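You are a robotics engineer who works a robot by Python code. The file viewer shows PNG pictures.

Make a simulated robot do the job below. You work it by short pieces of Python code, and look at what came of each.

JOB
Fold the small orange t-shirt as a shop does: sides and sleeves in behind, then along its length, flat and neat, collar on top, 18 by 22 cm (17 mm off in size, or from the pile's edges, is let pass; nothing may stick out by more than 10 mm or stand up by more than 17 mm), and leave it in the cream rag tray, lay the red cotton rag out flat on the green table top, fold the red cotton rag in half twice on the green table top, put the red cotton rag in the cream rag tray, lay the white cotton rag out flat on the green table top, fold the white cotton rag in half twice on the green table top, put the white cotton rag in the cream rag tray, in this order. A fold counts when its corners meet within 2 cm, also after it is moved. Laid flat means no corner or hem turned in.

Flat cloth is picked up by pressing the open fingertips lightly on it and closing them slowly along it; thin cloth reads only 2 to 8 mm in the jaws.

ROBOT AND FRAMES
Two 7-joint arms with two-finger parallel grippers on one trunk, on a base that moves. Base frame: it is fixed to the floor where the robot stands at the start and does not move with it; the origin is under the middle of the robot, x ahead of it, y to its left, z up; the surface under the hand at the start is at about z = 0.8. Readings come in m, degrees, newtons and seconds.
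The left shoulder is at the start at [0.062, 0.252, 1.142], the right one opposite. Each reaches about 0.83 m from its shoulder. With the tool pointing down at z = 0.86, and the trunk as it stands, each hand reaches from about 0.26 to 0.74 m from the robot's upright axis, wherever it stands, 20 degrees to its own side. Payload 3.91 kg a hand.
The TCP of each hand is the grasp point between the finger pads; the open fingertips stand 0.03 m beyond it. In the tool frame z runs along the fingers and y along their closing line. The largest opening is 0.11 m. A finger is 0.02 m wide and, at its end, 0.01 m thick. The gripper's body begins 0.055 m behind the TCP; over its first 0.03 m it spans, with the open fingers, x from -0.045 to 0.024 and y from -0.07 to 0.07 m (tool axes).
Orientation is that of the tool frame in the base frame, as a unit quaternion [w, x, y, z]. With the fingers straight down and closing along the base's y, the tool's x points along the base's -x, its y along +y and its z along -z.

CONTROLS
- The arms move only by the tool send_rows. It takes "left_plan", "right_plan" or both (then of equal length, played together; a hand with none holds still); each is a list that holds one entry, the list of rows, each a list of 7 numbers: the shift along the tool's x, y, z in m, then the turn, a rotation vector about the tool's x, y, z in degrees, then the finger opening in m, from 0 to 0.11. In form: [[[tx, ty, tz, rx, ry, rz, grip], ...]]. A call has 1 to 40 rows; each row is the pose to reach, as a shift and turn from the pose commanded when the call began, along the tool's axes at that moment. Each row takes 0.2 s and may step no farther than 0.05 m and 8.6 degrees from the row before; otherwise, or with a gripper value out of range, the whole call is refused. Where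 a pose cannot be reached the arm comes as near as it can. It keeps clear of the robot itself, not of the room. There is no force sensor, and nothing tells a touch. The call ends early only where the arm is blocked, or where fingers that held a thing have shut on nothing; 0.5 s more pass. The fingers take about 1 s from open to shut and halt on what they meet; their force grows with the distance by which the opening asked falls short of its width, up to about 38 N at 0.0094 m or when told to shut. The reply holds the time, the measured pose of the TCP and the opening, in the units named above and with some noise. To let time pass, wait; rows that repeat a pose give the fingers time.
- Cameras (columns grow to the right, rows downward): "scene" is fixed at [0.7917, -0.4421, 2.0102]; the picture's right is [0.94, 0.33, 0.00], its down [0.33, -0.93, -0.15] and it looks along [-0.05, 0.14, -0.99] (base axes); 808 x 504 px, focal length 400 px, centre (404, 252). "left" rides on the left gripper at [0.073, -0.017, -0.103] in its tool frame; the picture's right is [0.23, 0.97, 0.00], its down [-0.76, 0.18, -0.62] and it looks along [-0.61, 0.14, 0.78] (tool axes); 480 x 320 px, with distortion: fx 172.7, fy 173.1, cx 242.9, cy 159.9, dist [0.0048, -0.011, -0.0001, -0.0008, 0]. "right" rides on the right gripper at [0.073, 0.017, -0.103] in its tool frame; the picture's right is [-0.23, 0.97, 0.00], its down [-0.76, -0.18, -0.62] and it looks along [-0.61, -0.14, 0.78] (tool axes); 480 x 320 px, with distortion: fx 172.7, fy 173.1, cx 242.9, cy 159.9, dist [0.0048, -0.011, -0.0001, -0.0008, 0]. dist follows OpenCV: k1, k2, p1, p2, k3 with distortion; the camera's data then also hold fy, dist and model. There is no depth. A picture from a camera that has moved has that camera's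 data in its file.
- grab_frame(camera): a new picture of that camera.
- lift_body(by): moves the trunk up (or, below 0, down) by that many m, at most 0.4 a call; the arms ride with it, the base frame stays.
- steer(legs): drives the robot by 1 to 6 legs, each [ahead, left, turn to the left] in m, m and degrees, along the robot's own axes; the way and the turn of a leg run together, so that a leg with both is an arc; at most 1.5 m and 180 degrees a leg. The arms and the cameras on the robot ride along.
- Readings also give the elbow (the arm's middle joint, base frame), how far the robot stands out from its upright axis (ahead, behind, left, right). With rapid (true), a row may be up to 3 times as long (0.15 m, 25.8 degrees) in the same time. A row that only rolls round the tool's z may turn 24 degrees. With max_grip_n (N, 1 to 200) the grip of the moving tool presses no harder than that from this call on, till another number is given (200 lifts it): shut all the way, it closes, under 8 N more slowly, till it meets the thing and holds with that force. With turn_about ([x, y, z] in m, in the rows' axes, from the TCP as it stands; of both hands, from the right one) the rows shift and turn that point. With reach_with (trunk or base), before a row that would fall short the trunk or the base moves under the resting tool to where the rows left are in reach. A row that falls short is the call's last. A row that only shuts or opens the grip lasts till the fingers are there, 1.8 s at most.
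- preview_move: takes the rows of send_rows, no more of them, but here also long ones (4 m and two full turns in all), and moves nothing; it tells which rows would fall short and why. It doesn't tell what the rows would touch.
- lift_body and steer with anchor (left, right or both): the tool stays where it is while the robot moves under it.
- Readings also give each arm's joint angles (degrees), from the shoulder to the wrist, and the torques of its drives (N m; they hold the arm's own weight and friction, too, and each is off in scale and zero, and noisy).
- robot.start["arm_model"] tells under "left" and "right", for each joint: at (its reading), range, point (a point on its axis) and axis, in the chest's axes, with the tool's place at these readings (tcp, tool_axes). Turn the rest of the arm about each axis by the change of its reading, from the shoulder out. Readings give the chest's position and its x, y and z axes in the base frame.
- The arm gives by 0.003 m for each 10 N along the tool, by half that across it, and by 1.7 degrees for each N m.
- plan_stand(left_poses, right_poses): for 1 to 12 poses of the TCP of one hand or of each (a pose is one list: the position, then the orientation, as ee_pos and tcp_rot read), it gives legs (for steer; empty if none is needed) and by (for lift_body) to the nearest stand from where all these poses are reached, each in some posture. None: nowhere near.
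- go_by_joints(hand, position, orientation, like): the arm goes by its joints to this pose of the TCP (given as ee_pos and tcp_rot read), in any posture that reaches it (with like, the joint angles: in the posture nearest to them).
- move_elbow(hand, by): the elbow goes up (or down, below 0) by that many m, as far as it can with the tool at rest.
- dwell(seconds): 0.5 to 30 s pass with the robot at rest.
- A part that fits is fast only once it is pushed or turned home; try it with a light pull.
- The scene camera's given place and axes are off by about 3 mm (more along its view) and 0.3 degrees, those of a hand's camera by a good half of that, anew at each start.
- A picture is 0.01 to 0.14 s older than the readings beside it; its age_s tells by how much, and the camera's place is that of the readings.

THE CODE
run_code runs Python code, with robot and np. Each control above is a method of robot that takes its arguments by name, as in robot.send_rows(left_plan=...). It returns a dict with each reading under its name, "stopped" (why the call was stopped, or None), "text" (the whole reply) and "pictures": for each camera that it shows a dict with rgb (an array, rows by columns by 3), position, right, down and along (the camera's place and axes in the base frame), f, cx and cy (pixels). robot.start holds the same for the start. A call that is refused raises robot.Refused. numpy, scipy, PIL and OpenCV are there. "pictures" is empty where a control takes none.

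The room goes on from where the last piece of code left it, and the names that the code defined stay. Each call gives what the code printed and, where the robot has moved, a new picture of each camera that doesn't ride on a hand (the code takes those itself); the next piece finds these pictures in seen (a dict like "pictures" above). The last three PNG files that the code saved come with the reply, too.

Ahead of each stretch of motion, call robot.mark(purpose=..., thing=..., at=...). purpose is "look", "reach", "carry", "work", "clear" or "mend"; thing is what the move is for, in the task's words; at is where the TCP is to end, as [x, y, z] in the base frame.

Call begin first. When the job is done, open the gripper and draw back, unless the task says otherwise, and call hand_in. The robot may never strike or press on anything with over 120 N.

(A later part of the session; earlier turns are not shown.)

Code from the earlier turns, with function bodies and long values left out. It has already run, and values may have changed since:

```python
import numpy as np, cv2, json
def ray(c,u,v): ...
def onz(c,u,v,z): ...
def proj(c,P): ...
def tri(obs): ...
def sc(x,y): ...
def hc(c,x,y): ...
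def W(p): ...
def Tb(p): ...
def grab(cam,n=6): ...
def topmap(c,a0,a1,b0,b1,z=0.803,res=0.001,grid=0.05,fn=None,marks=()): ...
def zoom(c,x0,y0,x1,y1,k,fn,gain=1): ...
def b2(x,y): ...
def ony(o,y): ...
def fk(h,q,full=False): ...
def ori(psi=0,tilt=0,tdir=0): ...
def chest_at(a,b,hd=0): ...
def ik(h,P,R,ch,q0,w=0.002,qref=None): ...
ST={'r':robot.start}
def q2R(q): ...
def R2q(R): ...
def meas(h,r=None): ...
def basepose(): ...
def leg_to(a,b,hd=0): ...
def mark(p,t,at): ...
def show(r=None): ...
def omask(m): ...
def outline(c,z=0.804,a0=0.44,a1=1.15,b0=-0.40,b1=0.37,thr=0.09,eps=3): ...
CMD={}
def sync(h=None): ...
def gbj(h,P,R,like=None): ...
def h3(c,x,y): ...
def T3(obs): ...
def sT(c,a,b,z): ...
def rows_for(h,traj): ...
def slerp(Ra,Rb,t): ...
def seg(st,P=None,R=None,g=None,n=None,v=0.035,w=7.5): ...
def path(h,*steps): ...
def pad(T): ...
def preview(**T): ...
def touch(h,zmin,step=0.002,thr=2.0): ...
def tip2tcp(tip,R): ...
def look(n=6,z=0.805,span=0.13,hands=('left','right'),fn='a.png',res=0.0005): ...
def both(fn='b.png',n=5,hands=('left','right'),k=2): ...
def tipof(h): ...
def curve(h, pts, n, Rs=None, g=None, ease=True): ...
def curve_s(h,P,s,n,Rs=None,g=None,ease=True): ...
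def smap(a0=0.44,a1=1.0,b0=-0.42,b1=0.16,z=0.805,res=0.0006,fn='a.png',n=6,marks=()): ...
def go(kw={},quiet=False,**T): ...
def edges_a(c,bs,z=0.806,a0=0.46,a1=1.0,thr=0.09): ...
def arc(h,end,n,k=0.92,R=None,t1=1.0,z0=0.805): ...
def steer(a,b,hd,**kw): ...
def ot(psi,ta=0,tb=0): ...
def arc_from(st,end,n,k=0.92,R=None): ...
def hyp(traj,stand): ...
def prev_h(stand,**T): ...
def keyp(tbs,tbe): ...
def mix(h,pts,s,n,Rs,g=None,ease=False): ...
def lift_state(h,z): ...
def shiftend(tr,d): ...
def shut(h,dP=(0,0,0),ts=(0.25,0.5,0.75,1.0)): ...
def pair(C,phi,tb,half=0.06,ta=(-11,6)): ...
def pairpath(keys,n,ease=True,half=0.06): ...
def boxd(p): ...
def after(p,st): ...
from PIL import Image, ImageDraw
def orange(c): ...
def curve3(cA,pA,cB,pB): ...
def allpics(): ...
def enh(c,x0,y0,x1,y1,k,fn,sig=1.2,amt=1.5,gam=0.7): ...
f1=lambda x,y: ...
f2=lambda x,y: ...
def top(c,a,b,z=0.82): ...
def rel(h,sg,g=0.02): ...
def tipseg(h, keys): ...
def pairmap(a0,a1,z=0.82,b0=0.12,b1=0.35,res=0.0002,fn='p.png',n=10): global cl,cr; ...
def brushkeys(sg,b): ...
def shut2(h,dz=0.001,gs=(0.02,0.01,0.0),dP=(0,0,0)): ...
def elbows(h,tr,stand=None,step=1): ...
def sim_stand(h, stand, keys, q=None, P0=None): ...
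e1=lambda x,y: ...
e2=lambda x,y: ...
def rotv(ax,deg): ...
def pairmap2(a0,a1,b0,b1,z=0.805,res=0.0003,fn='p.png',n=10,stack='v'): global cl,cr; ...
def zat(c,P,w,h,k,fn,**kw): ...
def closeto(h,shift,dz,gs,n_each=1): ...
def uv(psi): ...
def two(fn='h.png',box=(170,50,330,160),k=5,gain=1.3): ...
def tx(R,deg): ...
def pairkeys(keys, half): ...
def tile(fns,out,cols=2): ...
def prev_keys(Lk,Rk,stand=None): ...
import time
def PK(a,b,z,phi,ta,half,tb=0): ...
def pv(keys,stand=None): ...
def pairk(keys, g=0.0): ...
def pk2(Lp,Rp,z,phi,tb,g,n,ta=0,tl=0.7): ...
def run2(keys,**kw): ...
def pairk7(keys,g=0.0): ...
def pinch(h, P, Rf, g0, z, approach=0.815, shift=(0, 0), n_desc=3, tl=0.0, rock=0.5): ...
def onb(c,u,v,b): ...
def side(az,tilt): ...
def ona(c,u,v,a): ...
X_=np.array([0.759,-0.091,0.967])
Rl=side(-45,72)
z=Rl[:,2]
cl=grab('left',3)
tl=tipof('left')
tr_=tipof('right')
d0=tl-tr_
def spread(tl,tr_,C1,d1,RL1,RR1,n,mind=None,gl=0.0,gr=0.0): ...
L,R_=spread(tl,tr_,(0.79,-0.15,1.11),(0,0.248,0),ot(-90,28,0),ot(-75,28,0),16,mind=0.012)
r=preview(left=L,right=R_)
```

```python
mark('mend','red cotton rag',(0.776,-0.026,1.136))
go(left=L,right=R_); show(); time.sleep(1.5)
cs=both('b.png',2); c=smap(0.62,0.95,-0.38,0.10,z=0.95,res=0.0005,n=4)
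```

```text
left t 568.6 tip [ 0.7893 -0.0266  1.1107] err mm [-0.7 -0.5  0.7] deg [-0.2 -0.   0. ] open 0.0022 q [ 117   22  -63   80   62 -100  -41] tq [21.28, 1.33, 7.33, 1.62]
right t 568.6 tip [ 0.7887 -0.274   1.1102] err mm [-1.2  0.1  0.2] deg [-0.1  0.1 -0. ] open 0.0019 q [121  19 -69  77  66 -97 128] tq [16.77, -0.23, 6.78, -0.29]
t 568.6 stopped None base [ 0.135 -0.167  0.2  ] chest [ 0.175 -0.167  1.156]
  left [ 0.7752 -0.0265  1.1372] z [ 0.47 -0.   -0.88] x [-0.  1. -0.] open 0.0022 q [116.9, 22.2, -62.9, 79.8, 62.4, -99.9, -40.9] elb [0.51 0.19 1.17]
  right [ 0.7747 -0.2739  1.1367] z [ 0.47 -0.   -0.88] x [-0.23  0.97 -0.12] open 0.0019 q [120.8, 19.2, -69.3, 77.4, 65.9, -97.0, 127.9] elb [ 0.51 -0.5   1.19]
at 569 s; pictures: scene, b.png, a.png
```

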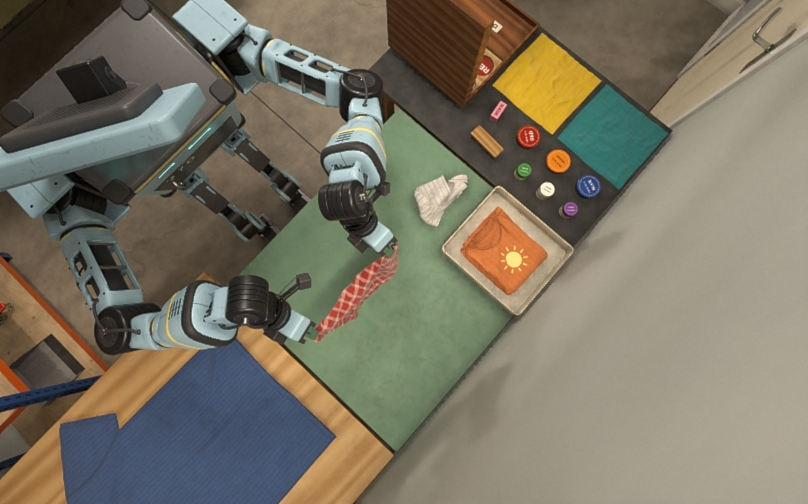

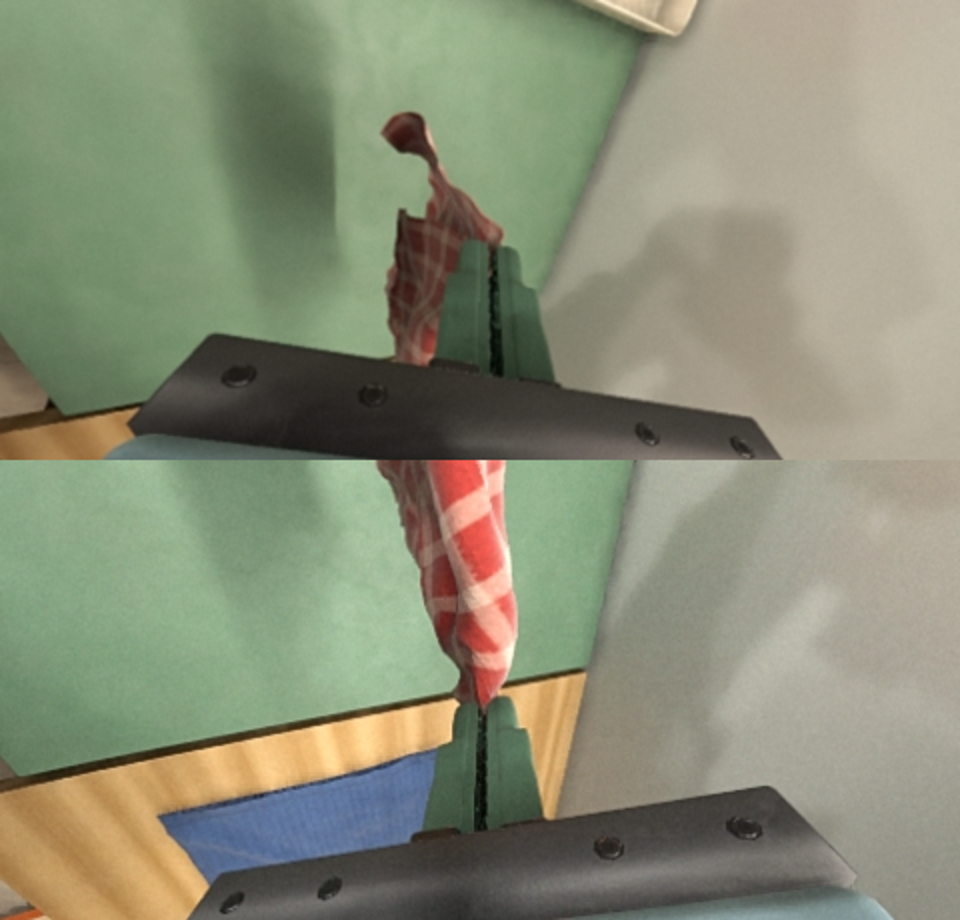

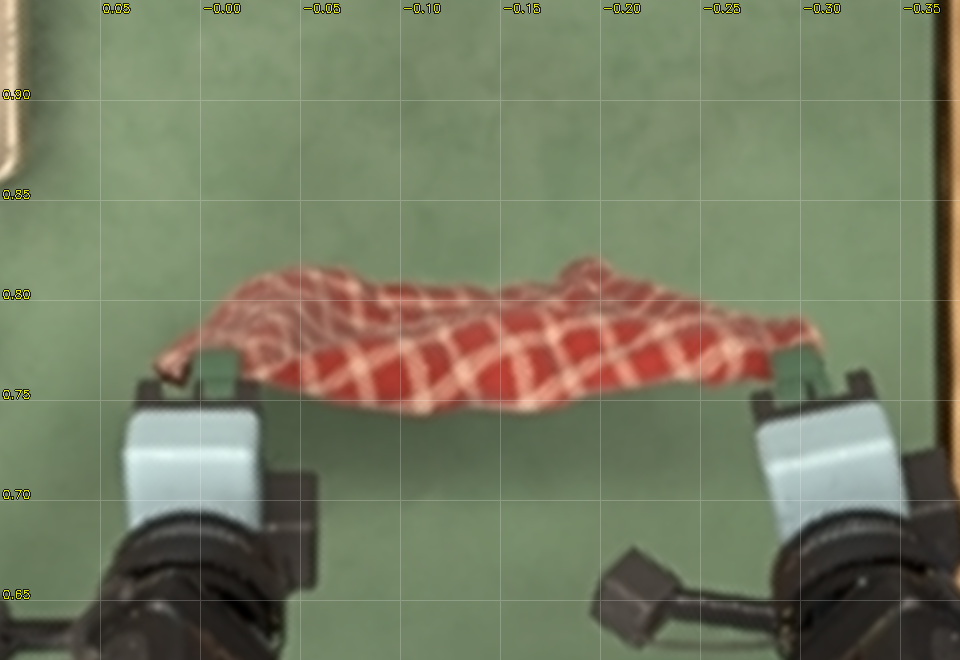

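```python
bl,br=-0.017,-0.265
ks=[(0.795,1.06,27,3),(0.785,1.04,26,1),(0.755,1.018,24,1),(0.69,0.962,20,3),(0.60,0.878,14,4),(0.55,0.835,11,3),(0.535,0.822,10,2)]
L=tipseg('left',[((a,bl,z),ot(-90,ta,0),0.0,n) for a,z,ta,n in ks]); R_=tipseg('right',[((a,br,z),ot(-75,ta,0),0.0,n) for a,z,ta,n in ks])
r=preview(left=L,right=R_)
E=elbows('left',L,step=4)
for e in E: print(e)
print(elbows('right',R_,step=8)[-1])
```

```text
every row is in reach
([0.51, 0.19, 1.15], 0, [116, 23, -63, 81, 62, -99, -41])
([0.5, 0.22, 1.11], 0, [108, 28, -65, 92, 62, -99, -35])
([0.47, 0.25, 1.07], 0, [99, 35, -67, 111, 63, -100, -23])
([0.45, 0.27, 1.02], 0, [89, 39, -71, 123, 60, -99, -14])
([0.43, 0.28, 1.0], 0, [83, 41, -75, 128, 56, -98, -10])
([0.43, 0.28, 1.0], 0, [83, 41, -75, 128, 56, -98, -10])
([0.47, -0.57, 1.02], 0, [90, 32, -83, 124, 58, -96, 164])
at 569 s; pictures: scene
```

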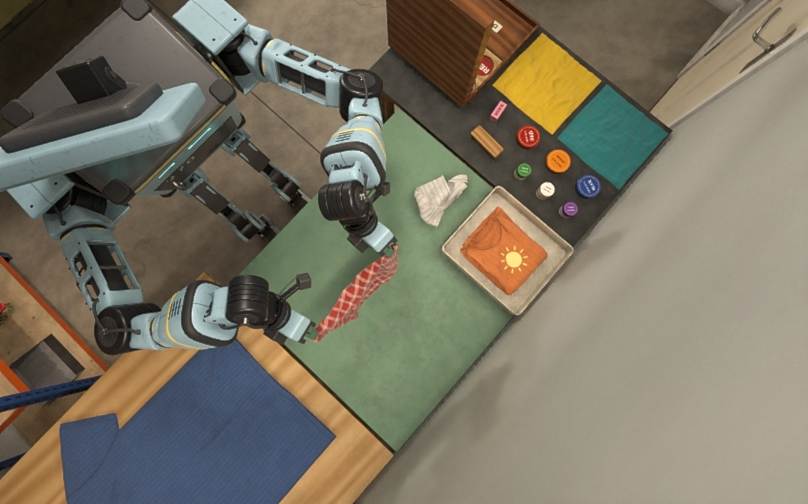

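```python
R_=tipseg('right',[((a,br,z),ot(-75+2.5*i,ta,0),0.0,n) for i,(a,z,ta,n) in enumerate(ks)])
mark('mend','red cotton rag',(0.53,-0.017,0.852))
go(left=L,right=R_)
c=smap(0.46,0.86,-0.36,0.14,z=0.806,res=0.0004,n=8)
```

```text
left t 572.8 tip [ 0.5338 -0.018   0.8214] err mm [-1.1 -1.  -0.5] deg [-0.1  0.1  0.3] open 0.0019 q [ 82  41 -75 127  56 -97 -10] tq [13.99, 2.88, 6.74, 3.21]
right t 572.8 tip [ 0.5337 -0.2652  0.8223] err mm [-1.1 -0.3  0.4] deg [0.1 0.3 0. ] open 0.0019 q [ 92  33 -86 123  59 -93 149] tq [11.21, 1.14, 6.64, 1.75]
at 573 s; pictures: scene, a.png
```

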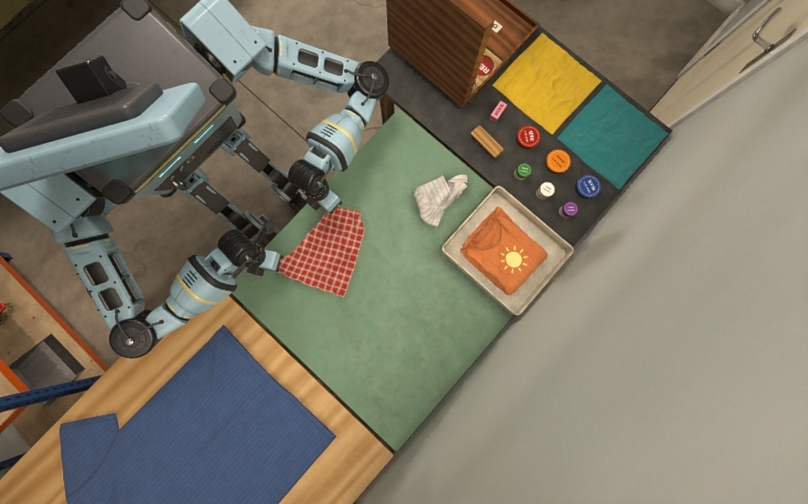

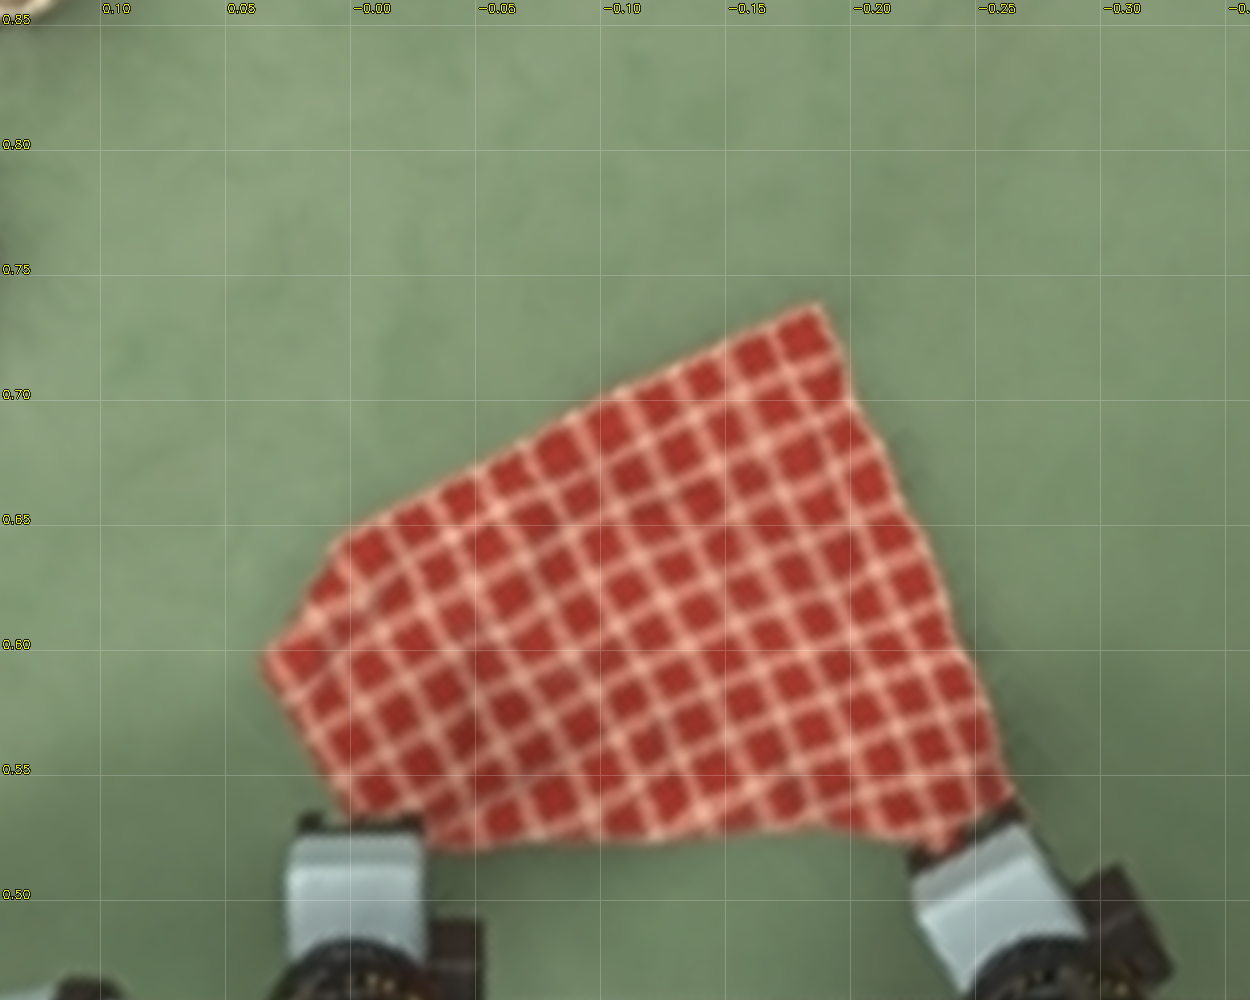

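```python
Rl=CMD['left'][1]; t0=tipof('left'); RA=tx(ot(-69,2,0),0.7)
L=tipseg('left',[(t0+[0,0,0.001],Rl,0.018,2),(t0+[0,0,0.025],Rl,0.03,2),((0.58,-0.05,0.885),ot(-85,8,0),0.032,3),((0.69,-0.16,0.875),ot(-73,4,0),0.032,5),((0.714,-0.193,0.833),RA,0.032,4)])
r=preview(left=L); print(elbows('left',L,step=8))
if 'every row' in r['text']:
    mark('mend','red cotton rag',(0.713,-0.193,0.863))
    go(left=L)
    cl=grab('left',8); topmap(cl,0.66,0.77,-0.25,-0.13,0.805,0.00015,0.01,'p.png')
```

```text
every row is in reach
[([0.43, 0.28, 1.0], 0, [83, 41, -74, 128, 56, -98, -10]), ([0.49, 0.19, 1.03], 0, [93, 22, -69, 104, 65, -104, -7]), ([0.51, 0.05, 1.04], 0, [97, -2, -71, 58, 62, -94, -14])]
left t 576.9 tip [ 0.7133 -0.1934  0.8334] err mm [-0.7 -0.5  0.4] deg [ 0.1 -0.1  0.2] open 0.0331 q [ 98  -2 -74  56  64 -92 -14] tq [20.97, -0.94, 5.65, 3.88]
at 577 s; pictures: scene, p.png
```

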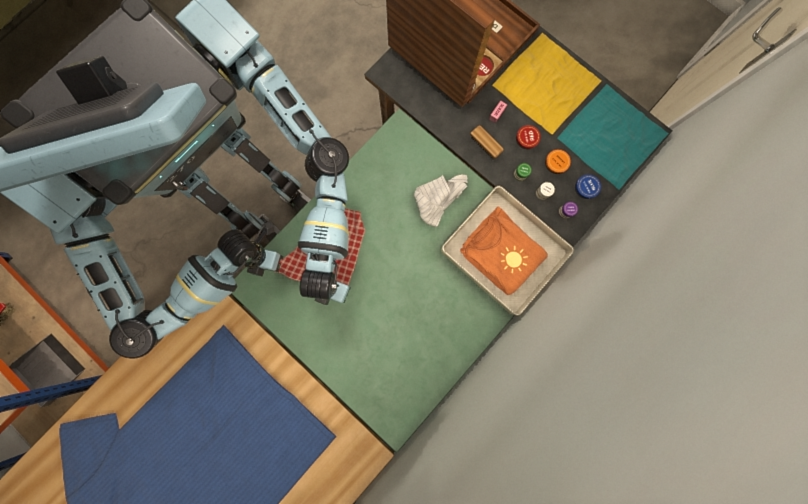

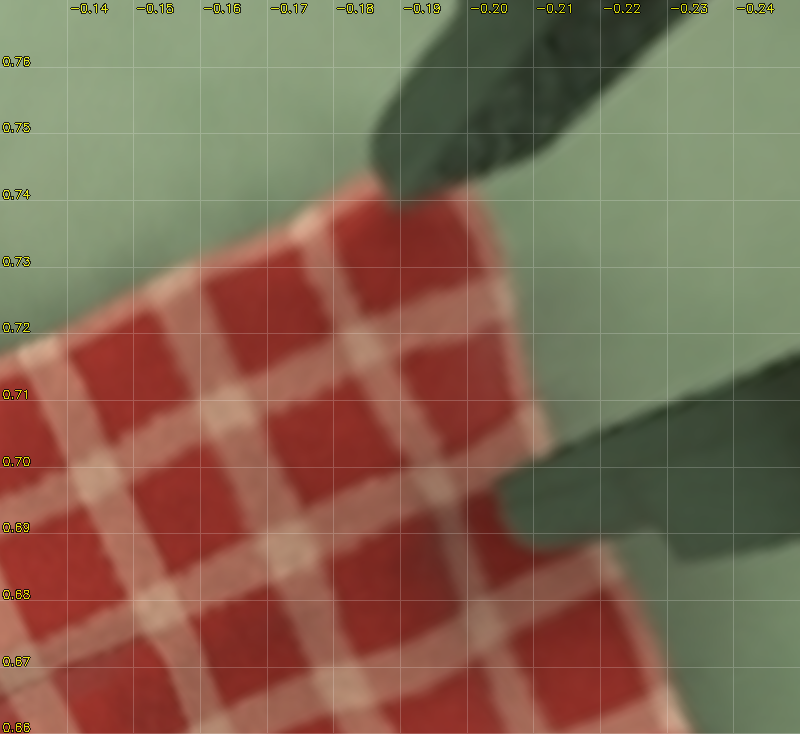

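```python
tr=pinch('left',(0.7185,-0.1955),RA,0.032,0.802,approach=0.812,rock=0.4)
go(left=tr)
cl=grab('left',6); zat(cl,tipof('left'),140,100,7,'h.png')
print(np.linalg.norm(tipof('left')-tipof('right')))
```

```text
left t 579.2 tip [ 0.7174 -0.1974  0.8041] err mm [-1.  -1.9  2.1] deg [-0.1  0.1 -0. ] open 0.0 q [ 96  -6 -75  48  63 -90 -18] tq [19.85, -0.72, 3.78, 2.66]
h.png 176 78 7
0.1972371668829179
at 579 s; pictures: scene, h.png
```

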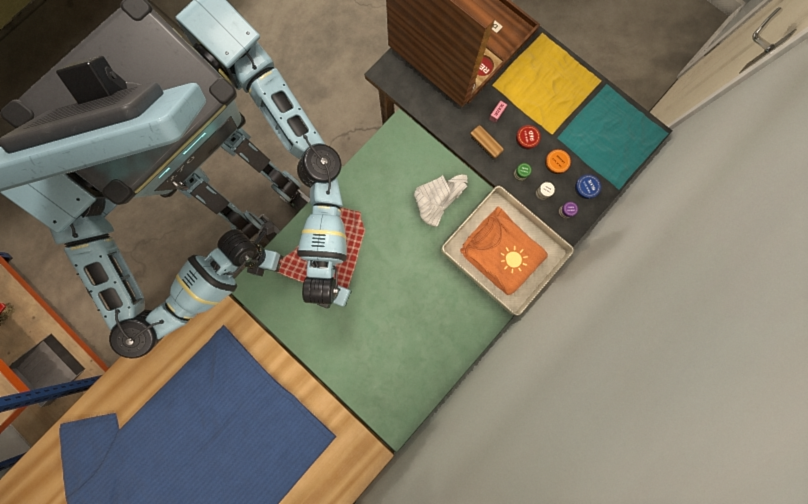

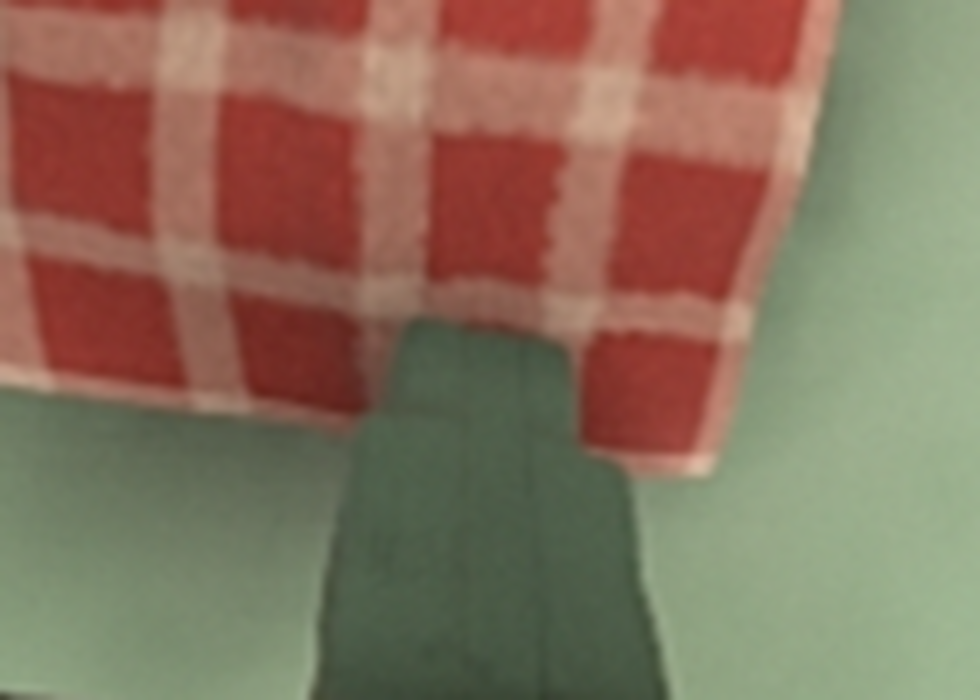

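```python
RA=tx(ot(-69,0,0),0.9); P=np.array([0.7185,-0.1955])
t0=tipof('left')
pre=tipseg('left',[(t0+[0,0,0.012],RA,0.008,1),((P[0],P[1],0.815),RA,0.032,3),((P[0],P[1],0.8145),RA,0.033,2)])
go(left=pre)
tr=pinch('left',P,RA,0.033,0.802,approach=None,shift=(-0.012*0.934,-0.012*0.358),rock=0.2)
go(left=tr)
cl=grab('left',6); zat(cl,tipof('left'),140,100,7,'h.png')
print(np.linalg.norm(tipof('left')-tipof('right')))
```

```text
left t 580.6 tip [ 0.7183 -0.1962  0.8147] err mm [-0.2 -0.7  0.2] deg [ 0.1  0.  -0.2] open 0.0319 q [ 97  -5 -73  48  65 -91 -18] tq [21.04, -2.04, 5.04, 3.51]
left t 582.7 tip [ 0.7072 -0.2005  0.804 ] err mm [-0.1 -0.7  2. ] deg [ 0.   0.  -0.2] open 0.0012 q [ 96  -5 -76  50  66 -90 -16] tq [17.96, -1.15, 4.33, 3.1]
h.png 174 79 7
0.18530001316783548
at 583 s; pictures: scene, h.png
```

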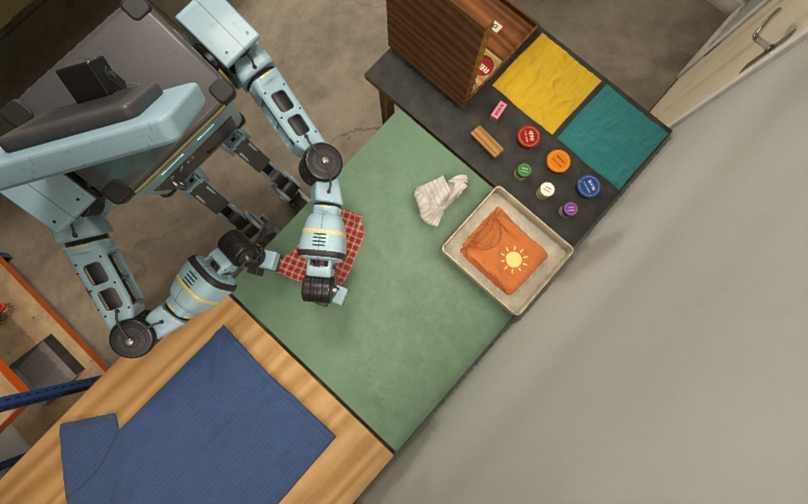

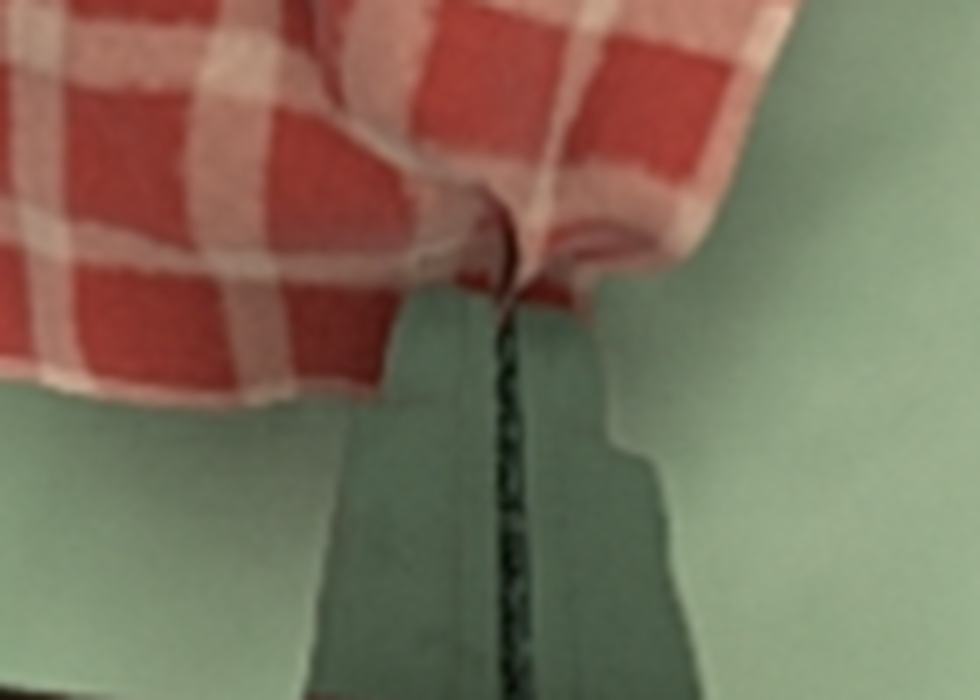

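```python
def keys2(keys,psiL=0,psiR=0,gl=0.0,gr=0.0):
    # (a,b,z,phi,ta,half,n): both hands closing along the hem
    Lk=[];Rk=[]
    for a,b,z,phi,ta,hf_,n in keys:
        yy,ff=uv(phi); T=rotv(-yy,ta) if ta else np.eye(3); C=np.array([a,b,z])
        Lk.append((C+yy*hf_,T@ori(phi+psiL),gl,n)); Rk.append((C-yy*hf_,T@ori(phi+psiR),gr,n))
    return tipseg('left',Lk),tipseg('right',Rk)
C=(tipof('left')+tipof('right'))/2; d=tipof('left')-tipof('right'); ph=np.degrees(np.arctan2(d[1],d[0]))-90; print(C,ph)
L,R_=keys2([(C[0],C[1]+0.005,0.85,ph+2,2,0.091,2),(0.61,-0.19,0.97,-50,10,0.091,5),(0.585,-0.17,1.07,-22,17,0.091,5),(0.555,-0.17,1.10,-4,20,0.091,4),(0.545,-0.17,1.10,0,20,0.091,2)])
r=preview(left=L,right=R_)
print(elbows('left',L,step=6)); print(elbows('right',R_,step=6))
```

```text
[ 0.6211 -0.2324  0.812 ] -69.27082460203522
every row is in reach
[([0.51, 0.05, 1.04], 0, [98, -2, -75, 58, 66, -92, -12]), ([0.52, 0.15, 1.07], 0, [102, 16, -62, 89, 72, -103, 16]), ([0.51, 0.2, 1.13], 0, [110, 24, -57, 113, 79, -114, 64]), ([0.51, 0.2, 1.19], 0, [122, 25, -63, 123, 90, -114, 95])]
[([0.48, -0.57, 1.03], 0, [94, 31, -83, 121, 66, -97, 151]), ([0.52, -0.52, 1.11], 0, [110, 23, -75, 119, 85, -112, 144]), ([0.51, -0.53, 1.19], 0, [123, 24, -69, 120, 91, -114, 112]), ([0.5, -0.55, 1.19], 0, [124, 27, -65, 124, 91, -112, 94])]
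at 583 s; pictures: scene
```

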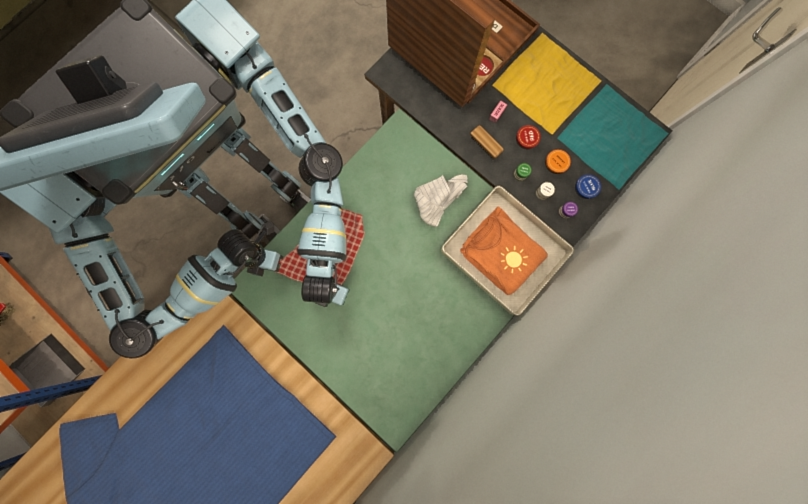

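```python
mark('mend','red cotton rag',(0.535,-0.079,1.128))
go(left=L,right=R_); show(); time.sleep(1.5)
cl=grab('left',2); cr=grab('right',2)
Image.fromarray(np.vstack([cl['rgb'][:230],cr['rgb'][:230]])).resize((1200,1150),Image.BICUBIC).save('b.png')
c=smap(0.42,0.72,-0.38,0.05,z=0.9,res=0.0004,n=4)
```

```text
left t 586.7 tip [ 0.5441 -0.0793  1.0999] err mm [-1.  -0.1 -0.1] deg [-0.2 -0.1 -0. ] open 0.0012 q [ 134   30  -77  123   95 -101   94] tq [14.93, 1.47, 6.82, -2.93]
right t 586.7 tip [ 0.5435 -0.261   1.1001] err mm [-1.4 -0.1  0.1] deg [0.1 0.  0.1] open 0.0019 q [138  32 -82 124  97 -97  93] tq [11.32, 0.13, 6.61, -3.21]
t 586.7 stopped None base [ 0.135 -0.167  0.2  ] chest [ 0.175 -0.167  1.155]
  left [ 0.5337 -0.0791  1.1281] z [ 0.34 -0.   -0.94] x [-0.94 -0.   -0.34] open 0.0012 q [133.6, 29.5, -76.9, 123.1, 94.8, -100.9, 93.8] elb [0.48 0.22 1.25]
  right [ 0.5333 -0.2611  1.1283] z [ 0.34  0.   -0.94] x [-0.94 -0.   -0.34] open 0.0019 q [138.4, 31.5, -81.8, 123.7, 97.1, -96.6, 92.9] elb [ 0.47 -0.57  1.26]
at 589 s; pictures: scene, b.png, a.png
```

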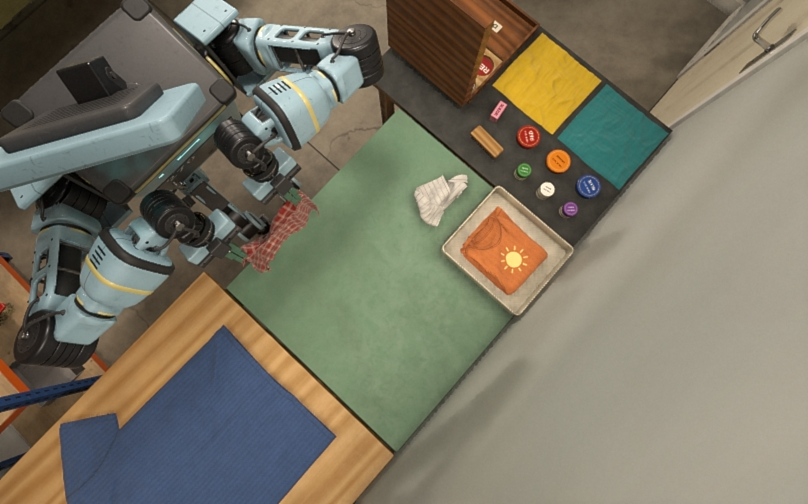

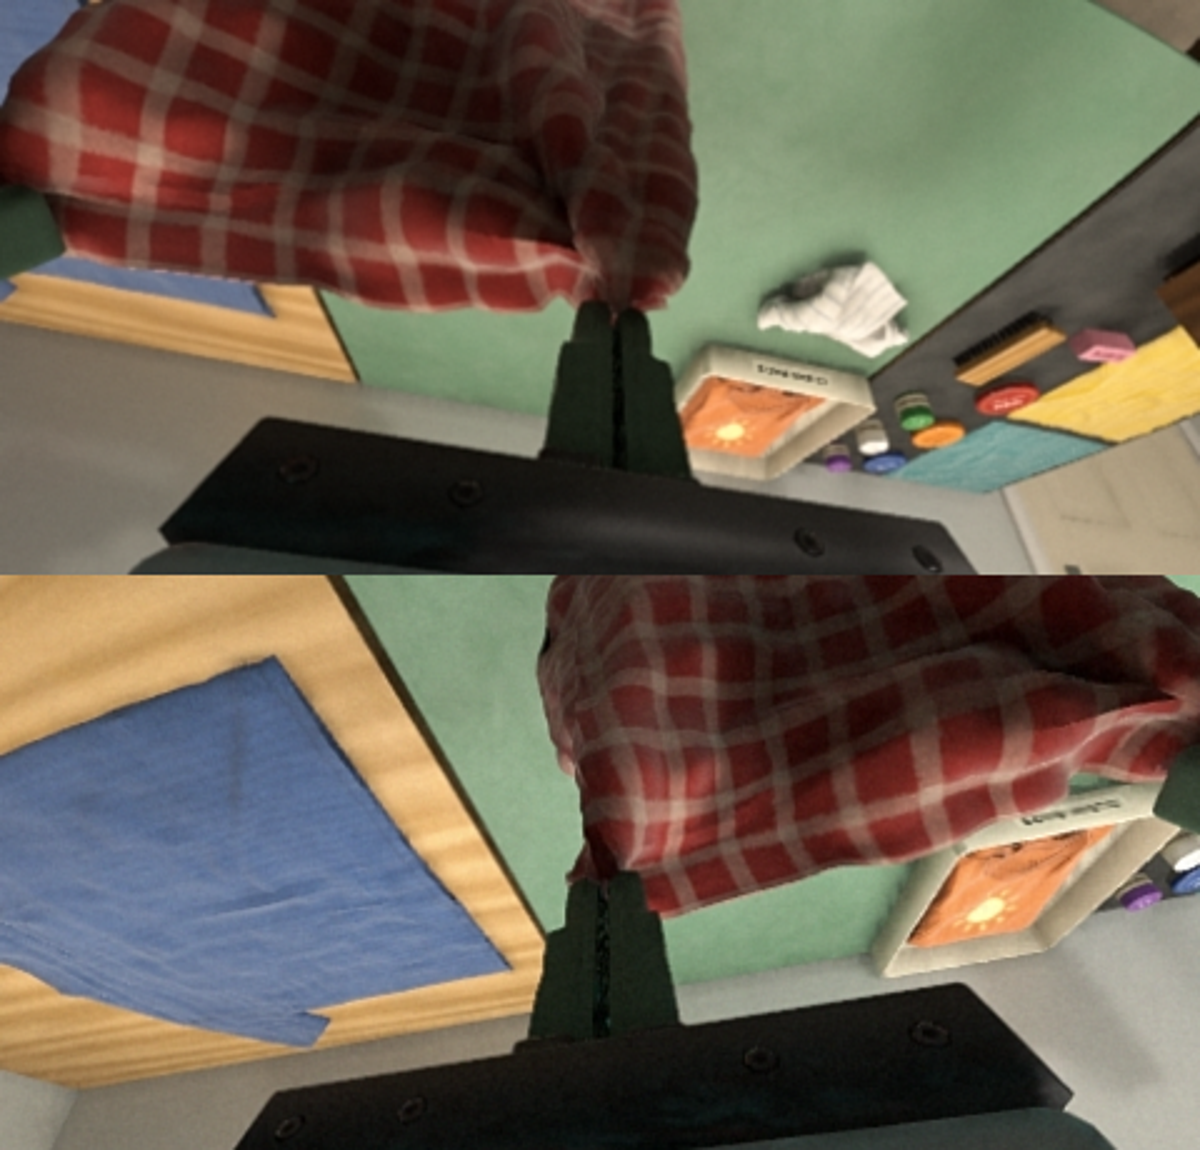

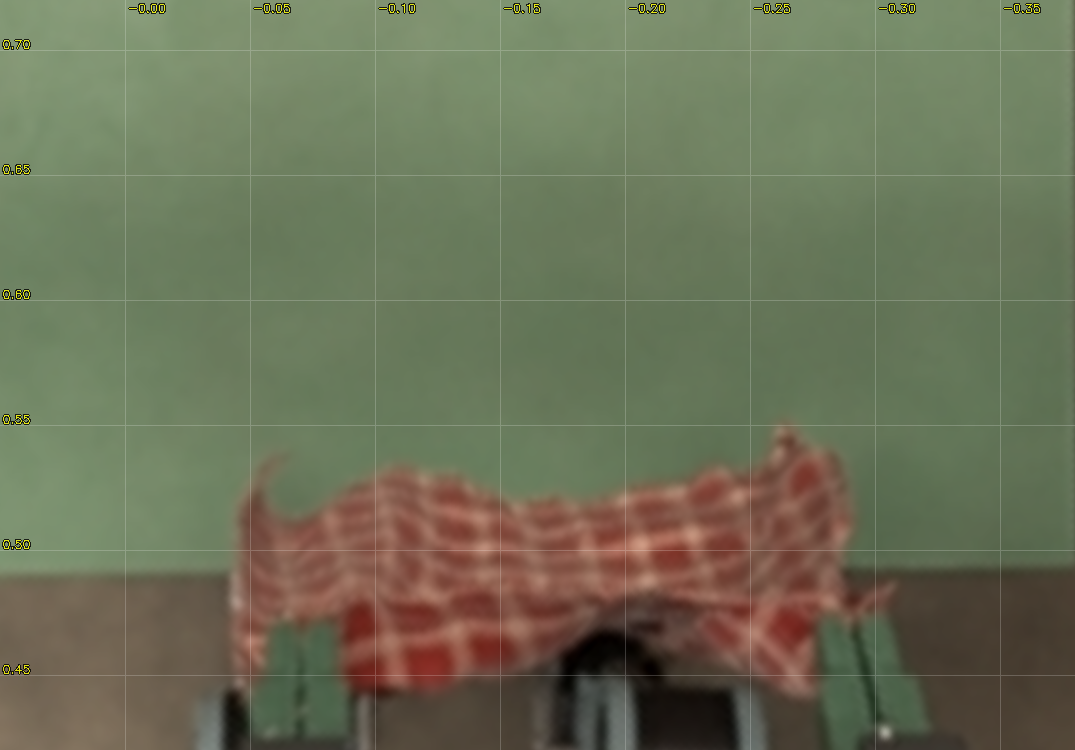

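```python
mark('mend','red cotton rag',(0.598,-0.079,0.848))
steer(-0.005,-0.167,0)
C=(tipof('left')+tipof('right'))/2; print(C)
hb=-0.17
L,R_=keys2([(C[0],C[1],1.04,0,20,0.091,2),(C[0]+0.005,hb,0.975,0,18,0.091,3),(0.445,hb,0.925,0,15,0.091,3),(0.49,hb,0.872,0,11,0.091,3),(0.54,hb,0.832,0,6,0.091,3),(0.60,hb,0.818,0,2,0.091,3)])
r=preview(left=L,right=R_); print([e[0] for e in elbows('left',L,step=4)])
if 'every row' in r['text']:
    go(left=L,right=R_)
    c=smap(0.38,0.70,-0.38,0.05,z=0.805,res=0.0004,n=4)
    cs=both('b.png',3)
```

```text
['stands out: [0.43, 0.29, 0.46, 0.46]']
t 590.9 stopped None base [-0.008 -0.166 -0.2  ] chest [ 0.036 -0.168  1.155]
  left [ 0.3958 -0.0818  1.1278] z [ 0.34 -0.01 -0.94] x [-0.94  0.01 -0.34] open 0.0012 q [133.5, 29.5, -76.9, 123.0, 94.8, -100.9, 93.6] elb [0.34 0.22 1.24]
  right [ 0.3944 -0.2642  1.1281] z [ 0.34 -0.   -0.94] x [-0.94  0.01 -0.34] open 0.0019 q [138.4, 31.5, -81.9, 123.7, 97.0, -96.6, 92.8] elb [ 0.33 -0.57  1.26]
[ 0.4054 -0.1731  1.0998]
every row is in reach
[[0.35, 0.22, 1.23], [0.35, 0.23, 1.17], [0.36, 0.23, 1.14], [0.37, 0.2, 1.1], [0.38, 0.14, 1.09], [0.38, 0.14, 1.09]]
left t 594.9 tip [ 0.5988 -0.0787  0.8184] err mm [-1.   0.3  0.4] deg [ 0.   0.2 -0.2] open 0.0012 q [106  15 -93  65  82 -80  51] tq [21.76, 0.75, 6.87, 1.15]
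right t 594.9 tip [ 0.6001 -0.2608  0.8181] err mm [0.1 0.2 0.1] deg [ 0.1  0.  -0.1] open 0.0019 q [108  14 -96  64  85 -78  51] tq [17.05, -0.72, 6.71, -0.36]
at 595 s; pictures: scene, a.png, b.png
```

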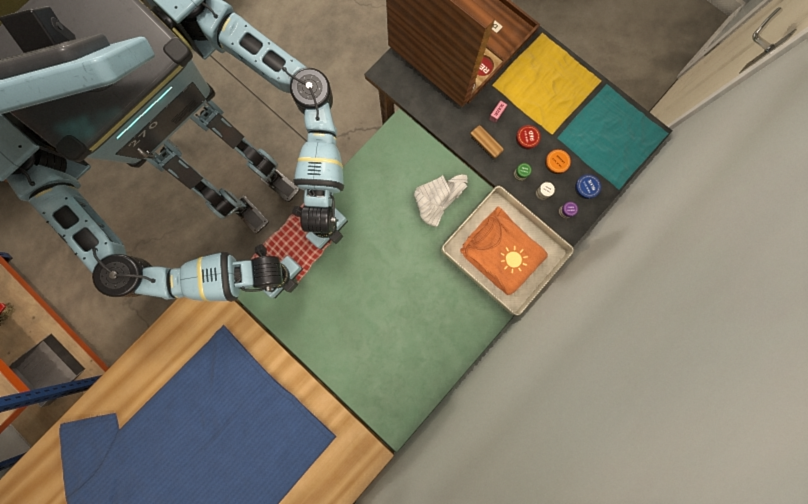

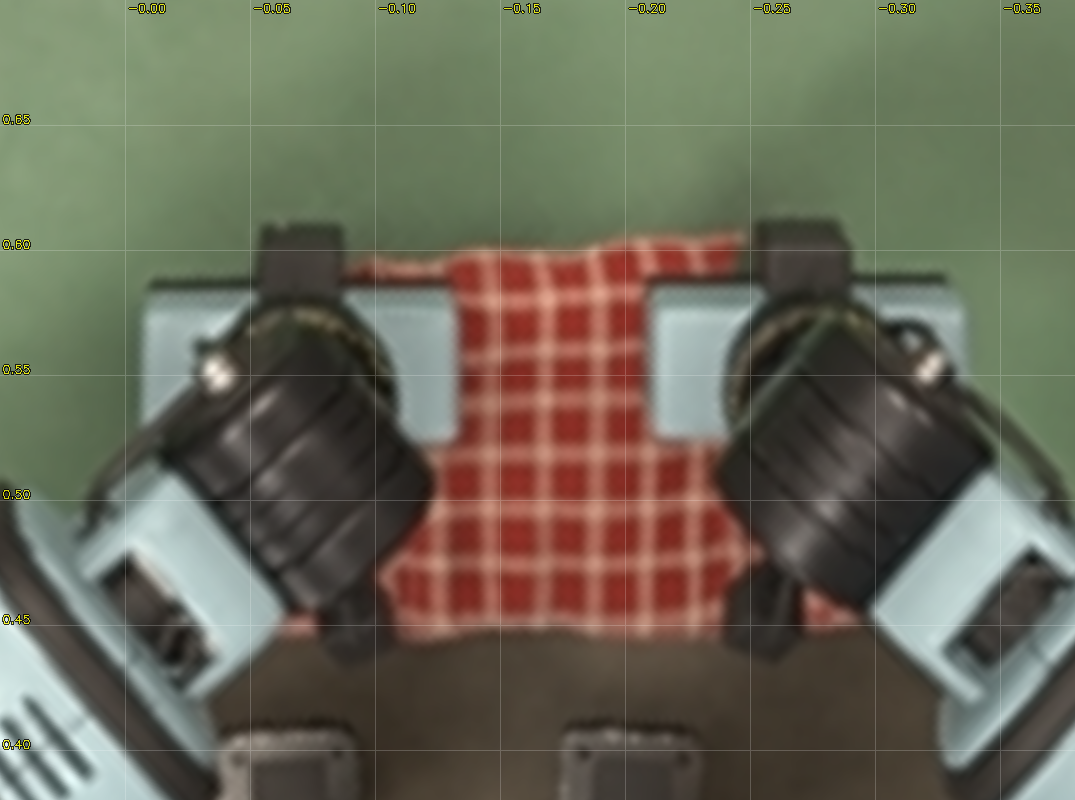

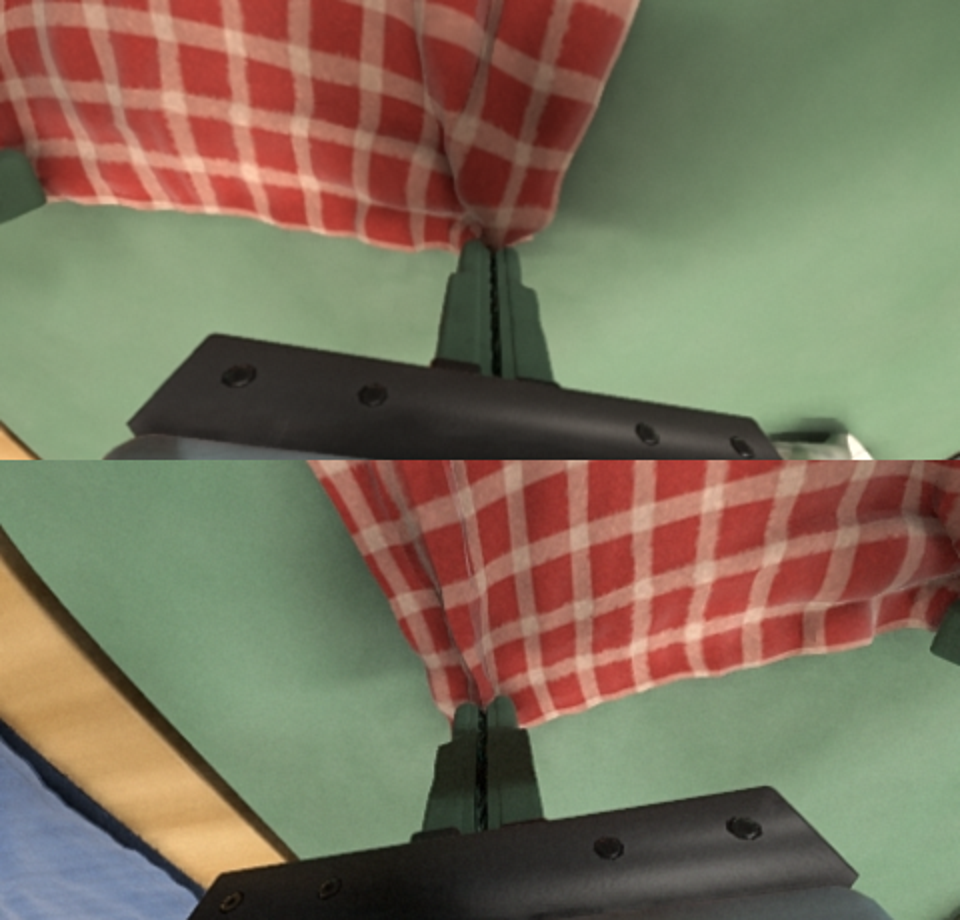

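```python
mark('mend','red cotton rag',(0.775,-0.079,0.84))
steer(0.14,-0.167,0)
C=(tipof('left')+tipof('right'))/2; print(C)
L,R_=keys2([(0.775,-0.171,0.812,0,2,0.091,3)])
go(left=L,right=R_)
c=smap(0.44,0.84,-0.38,0.05,z=0.805,res=0.0004,n=8)
```

```text
['stands out: [0.65, 0.29, 0.38, 0.38]']
t 597.3 stopped None base [ 0.141 -0.17   0.   ] chest [ 0.183 -0.169  1.156]
  left [ 0.7455 -0.0781  0.8483] z [ 0.03  0.   -1.  ] x [-1.   -0.   -0.03] open 0.0012 q [106.1, 14.9, -93.2, 65.2, 82.3, -79.7, 51.5] elb [0.53 0.14 1.09]
  right [ 0.7473 -0.26    0.8486] z [ 0.04  0.   -1.  ] x [-1.   -0.   -0.04] open 0.0019 q [107.9, 14.4, -96.5, 64.6, 85.0, -77.7, 51.1] elb [ 0.53 -0.47  1.1 ]
[ 0.7475 -0.169   0.8185]
left t 598.4 tip [ 0.7754 -0.0798  0.8117] err mm [ 0.5  0.3 -0.3] deg [-0.1  0.2  0.1] open 0.0012 q [105  10 -92  52  83 -79  44] tq [23.03, 1.09, 5.9, 1.12]
right t 598.4 tip [ 0.7756 -0.2619  0.8122] err mm [ 0.6 -0.   0.2] deg [ 0.2 -0.1  0.1] open 0.0019 q [107  10 -95  54  86 -78  44] tq [17.21, -0.98, 6.13, -0.59]
at 598 s; pictures: scene, a.png
```

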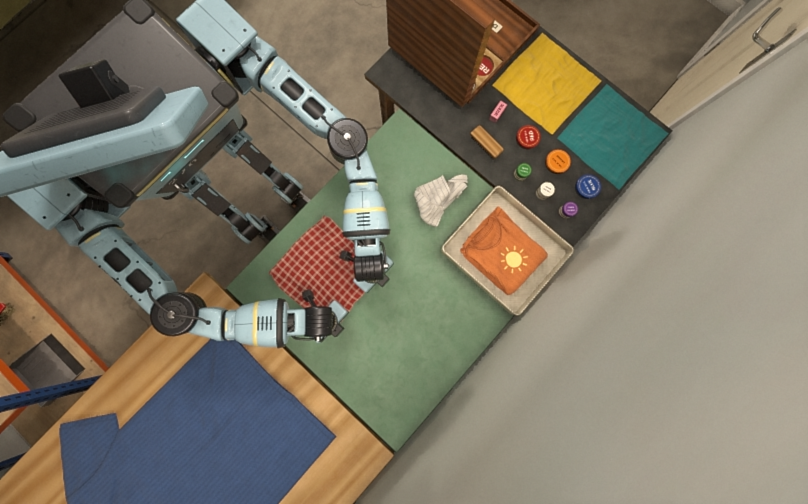

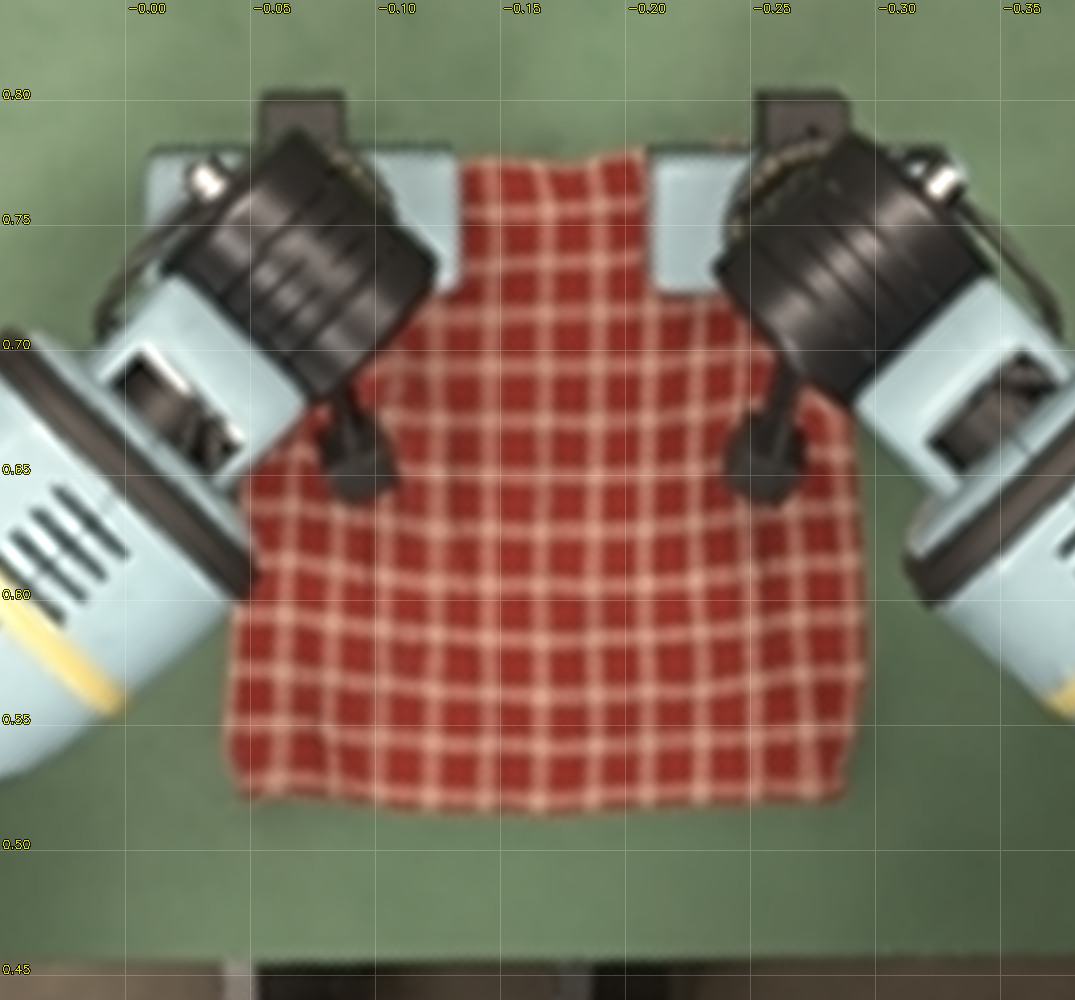

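```python
Rl=tx(ot(0,2,0),0.7); Rr=ot(0,2,0); a_=0.776
Lk=[((a_,-0.080,0.803),Rl,0.0,2)]; Rk=[((a_,-0.262,0.803),Rr,0.0,2)]
for g in(0.012,0.018,0.024,0.030,0.034):
    s=g/2-0.001
    Lk.append(((a_,-0.080+s,0.803),Rl,g,2)); Rk.append(((a_,-0.262-s,0.803),Rr,g,2))
Lk+=[((a_,-0.0635,0.803),Rl,0.034,1),((a_-0.003,-0.062,0.835),Rl,0.034,2),((0.75,-0.06,0.87),ot(-25,2,0),0.036,4)]
Rk+=[((a_,-0.2785,0.803),Rr,0.034,1),((a_-0.003,-0.28,0.835),Rr,0.034,2),((0.75,-0.282,0.87),ot(25,2,0),0.036,4)]
mark('mend','red cotton rag',(0.75,-0.06,0.90))
go(left=tipseg('left',Lk),right=tipseg('right',Rk))
pairmap2(0.66,0.82,-0.33,-0.01,z=0.805,res=0.0003,stack='v')
cs=both('b.png',4)
```

```text
left t 602.6 tip [ 0.7506 -0.0597  0.8696] err mm [ 0.6  0.2 -0.4] deg [ 0.2 -0.1 -0.2] open 0.0346 q [110  18 -91  69  84 -84  26] tq [22.47, 0.42, 7.13, 0.26]
right t 602.6 tip [ 0.7504 -0.2821  0.8696] err mm [ 0.5 -0.1 -0.4] deg [ 0.   0.3 -0.1] open 0.0367 q [112  18 -94  69  87 -83  26] tq [17.33, -0.04, 7.08, -1.04]
cams [ 0.6726 -0.0449  1.0001] [ 0.6744 -0.2973  1.0002]
at 603 s; pictures: scene, p.png, b.png
```

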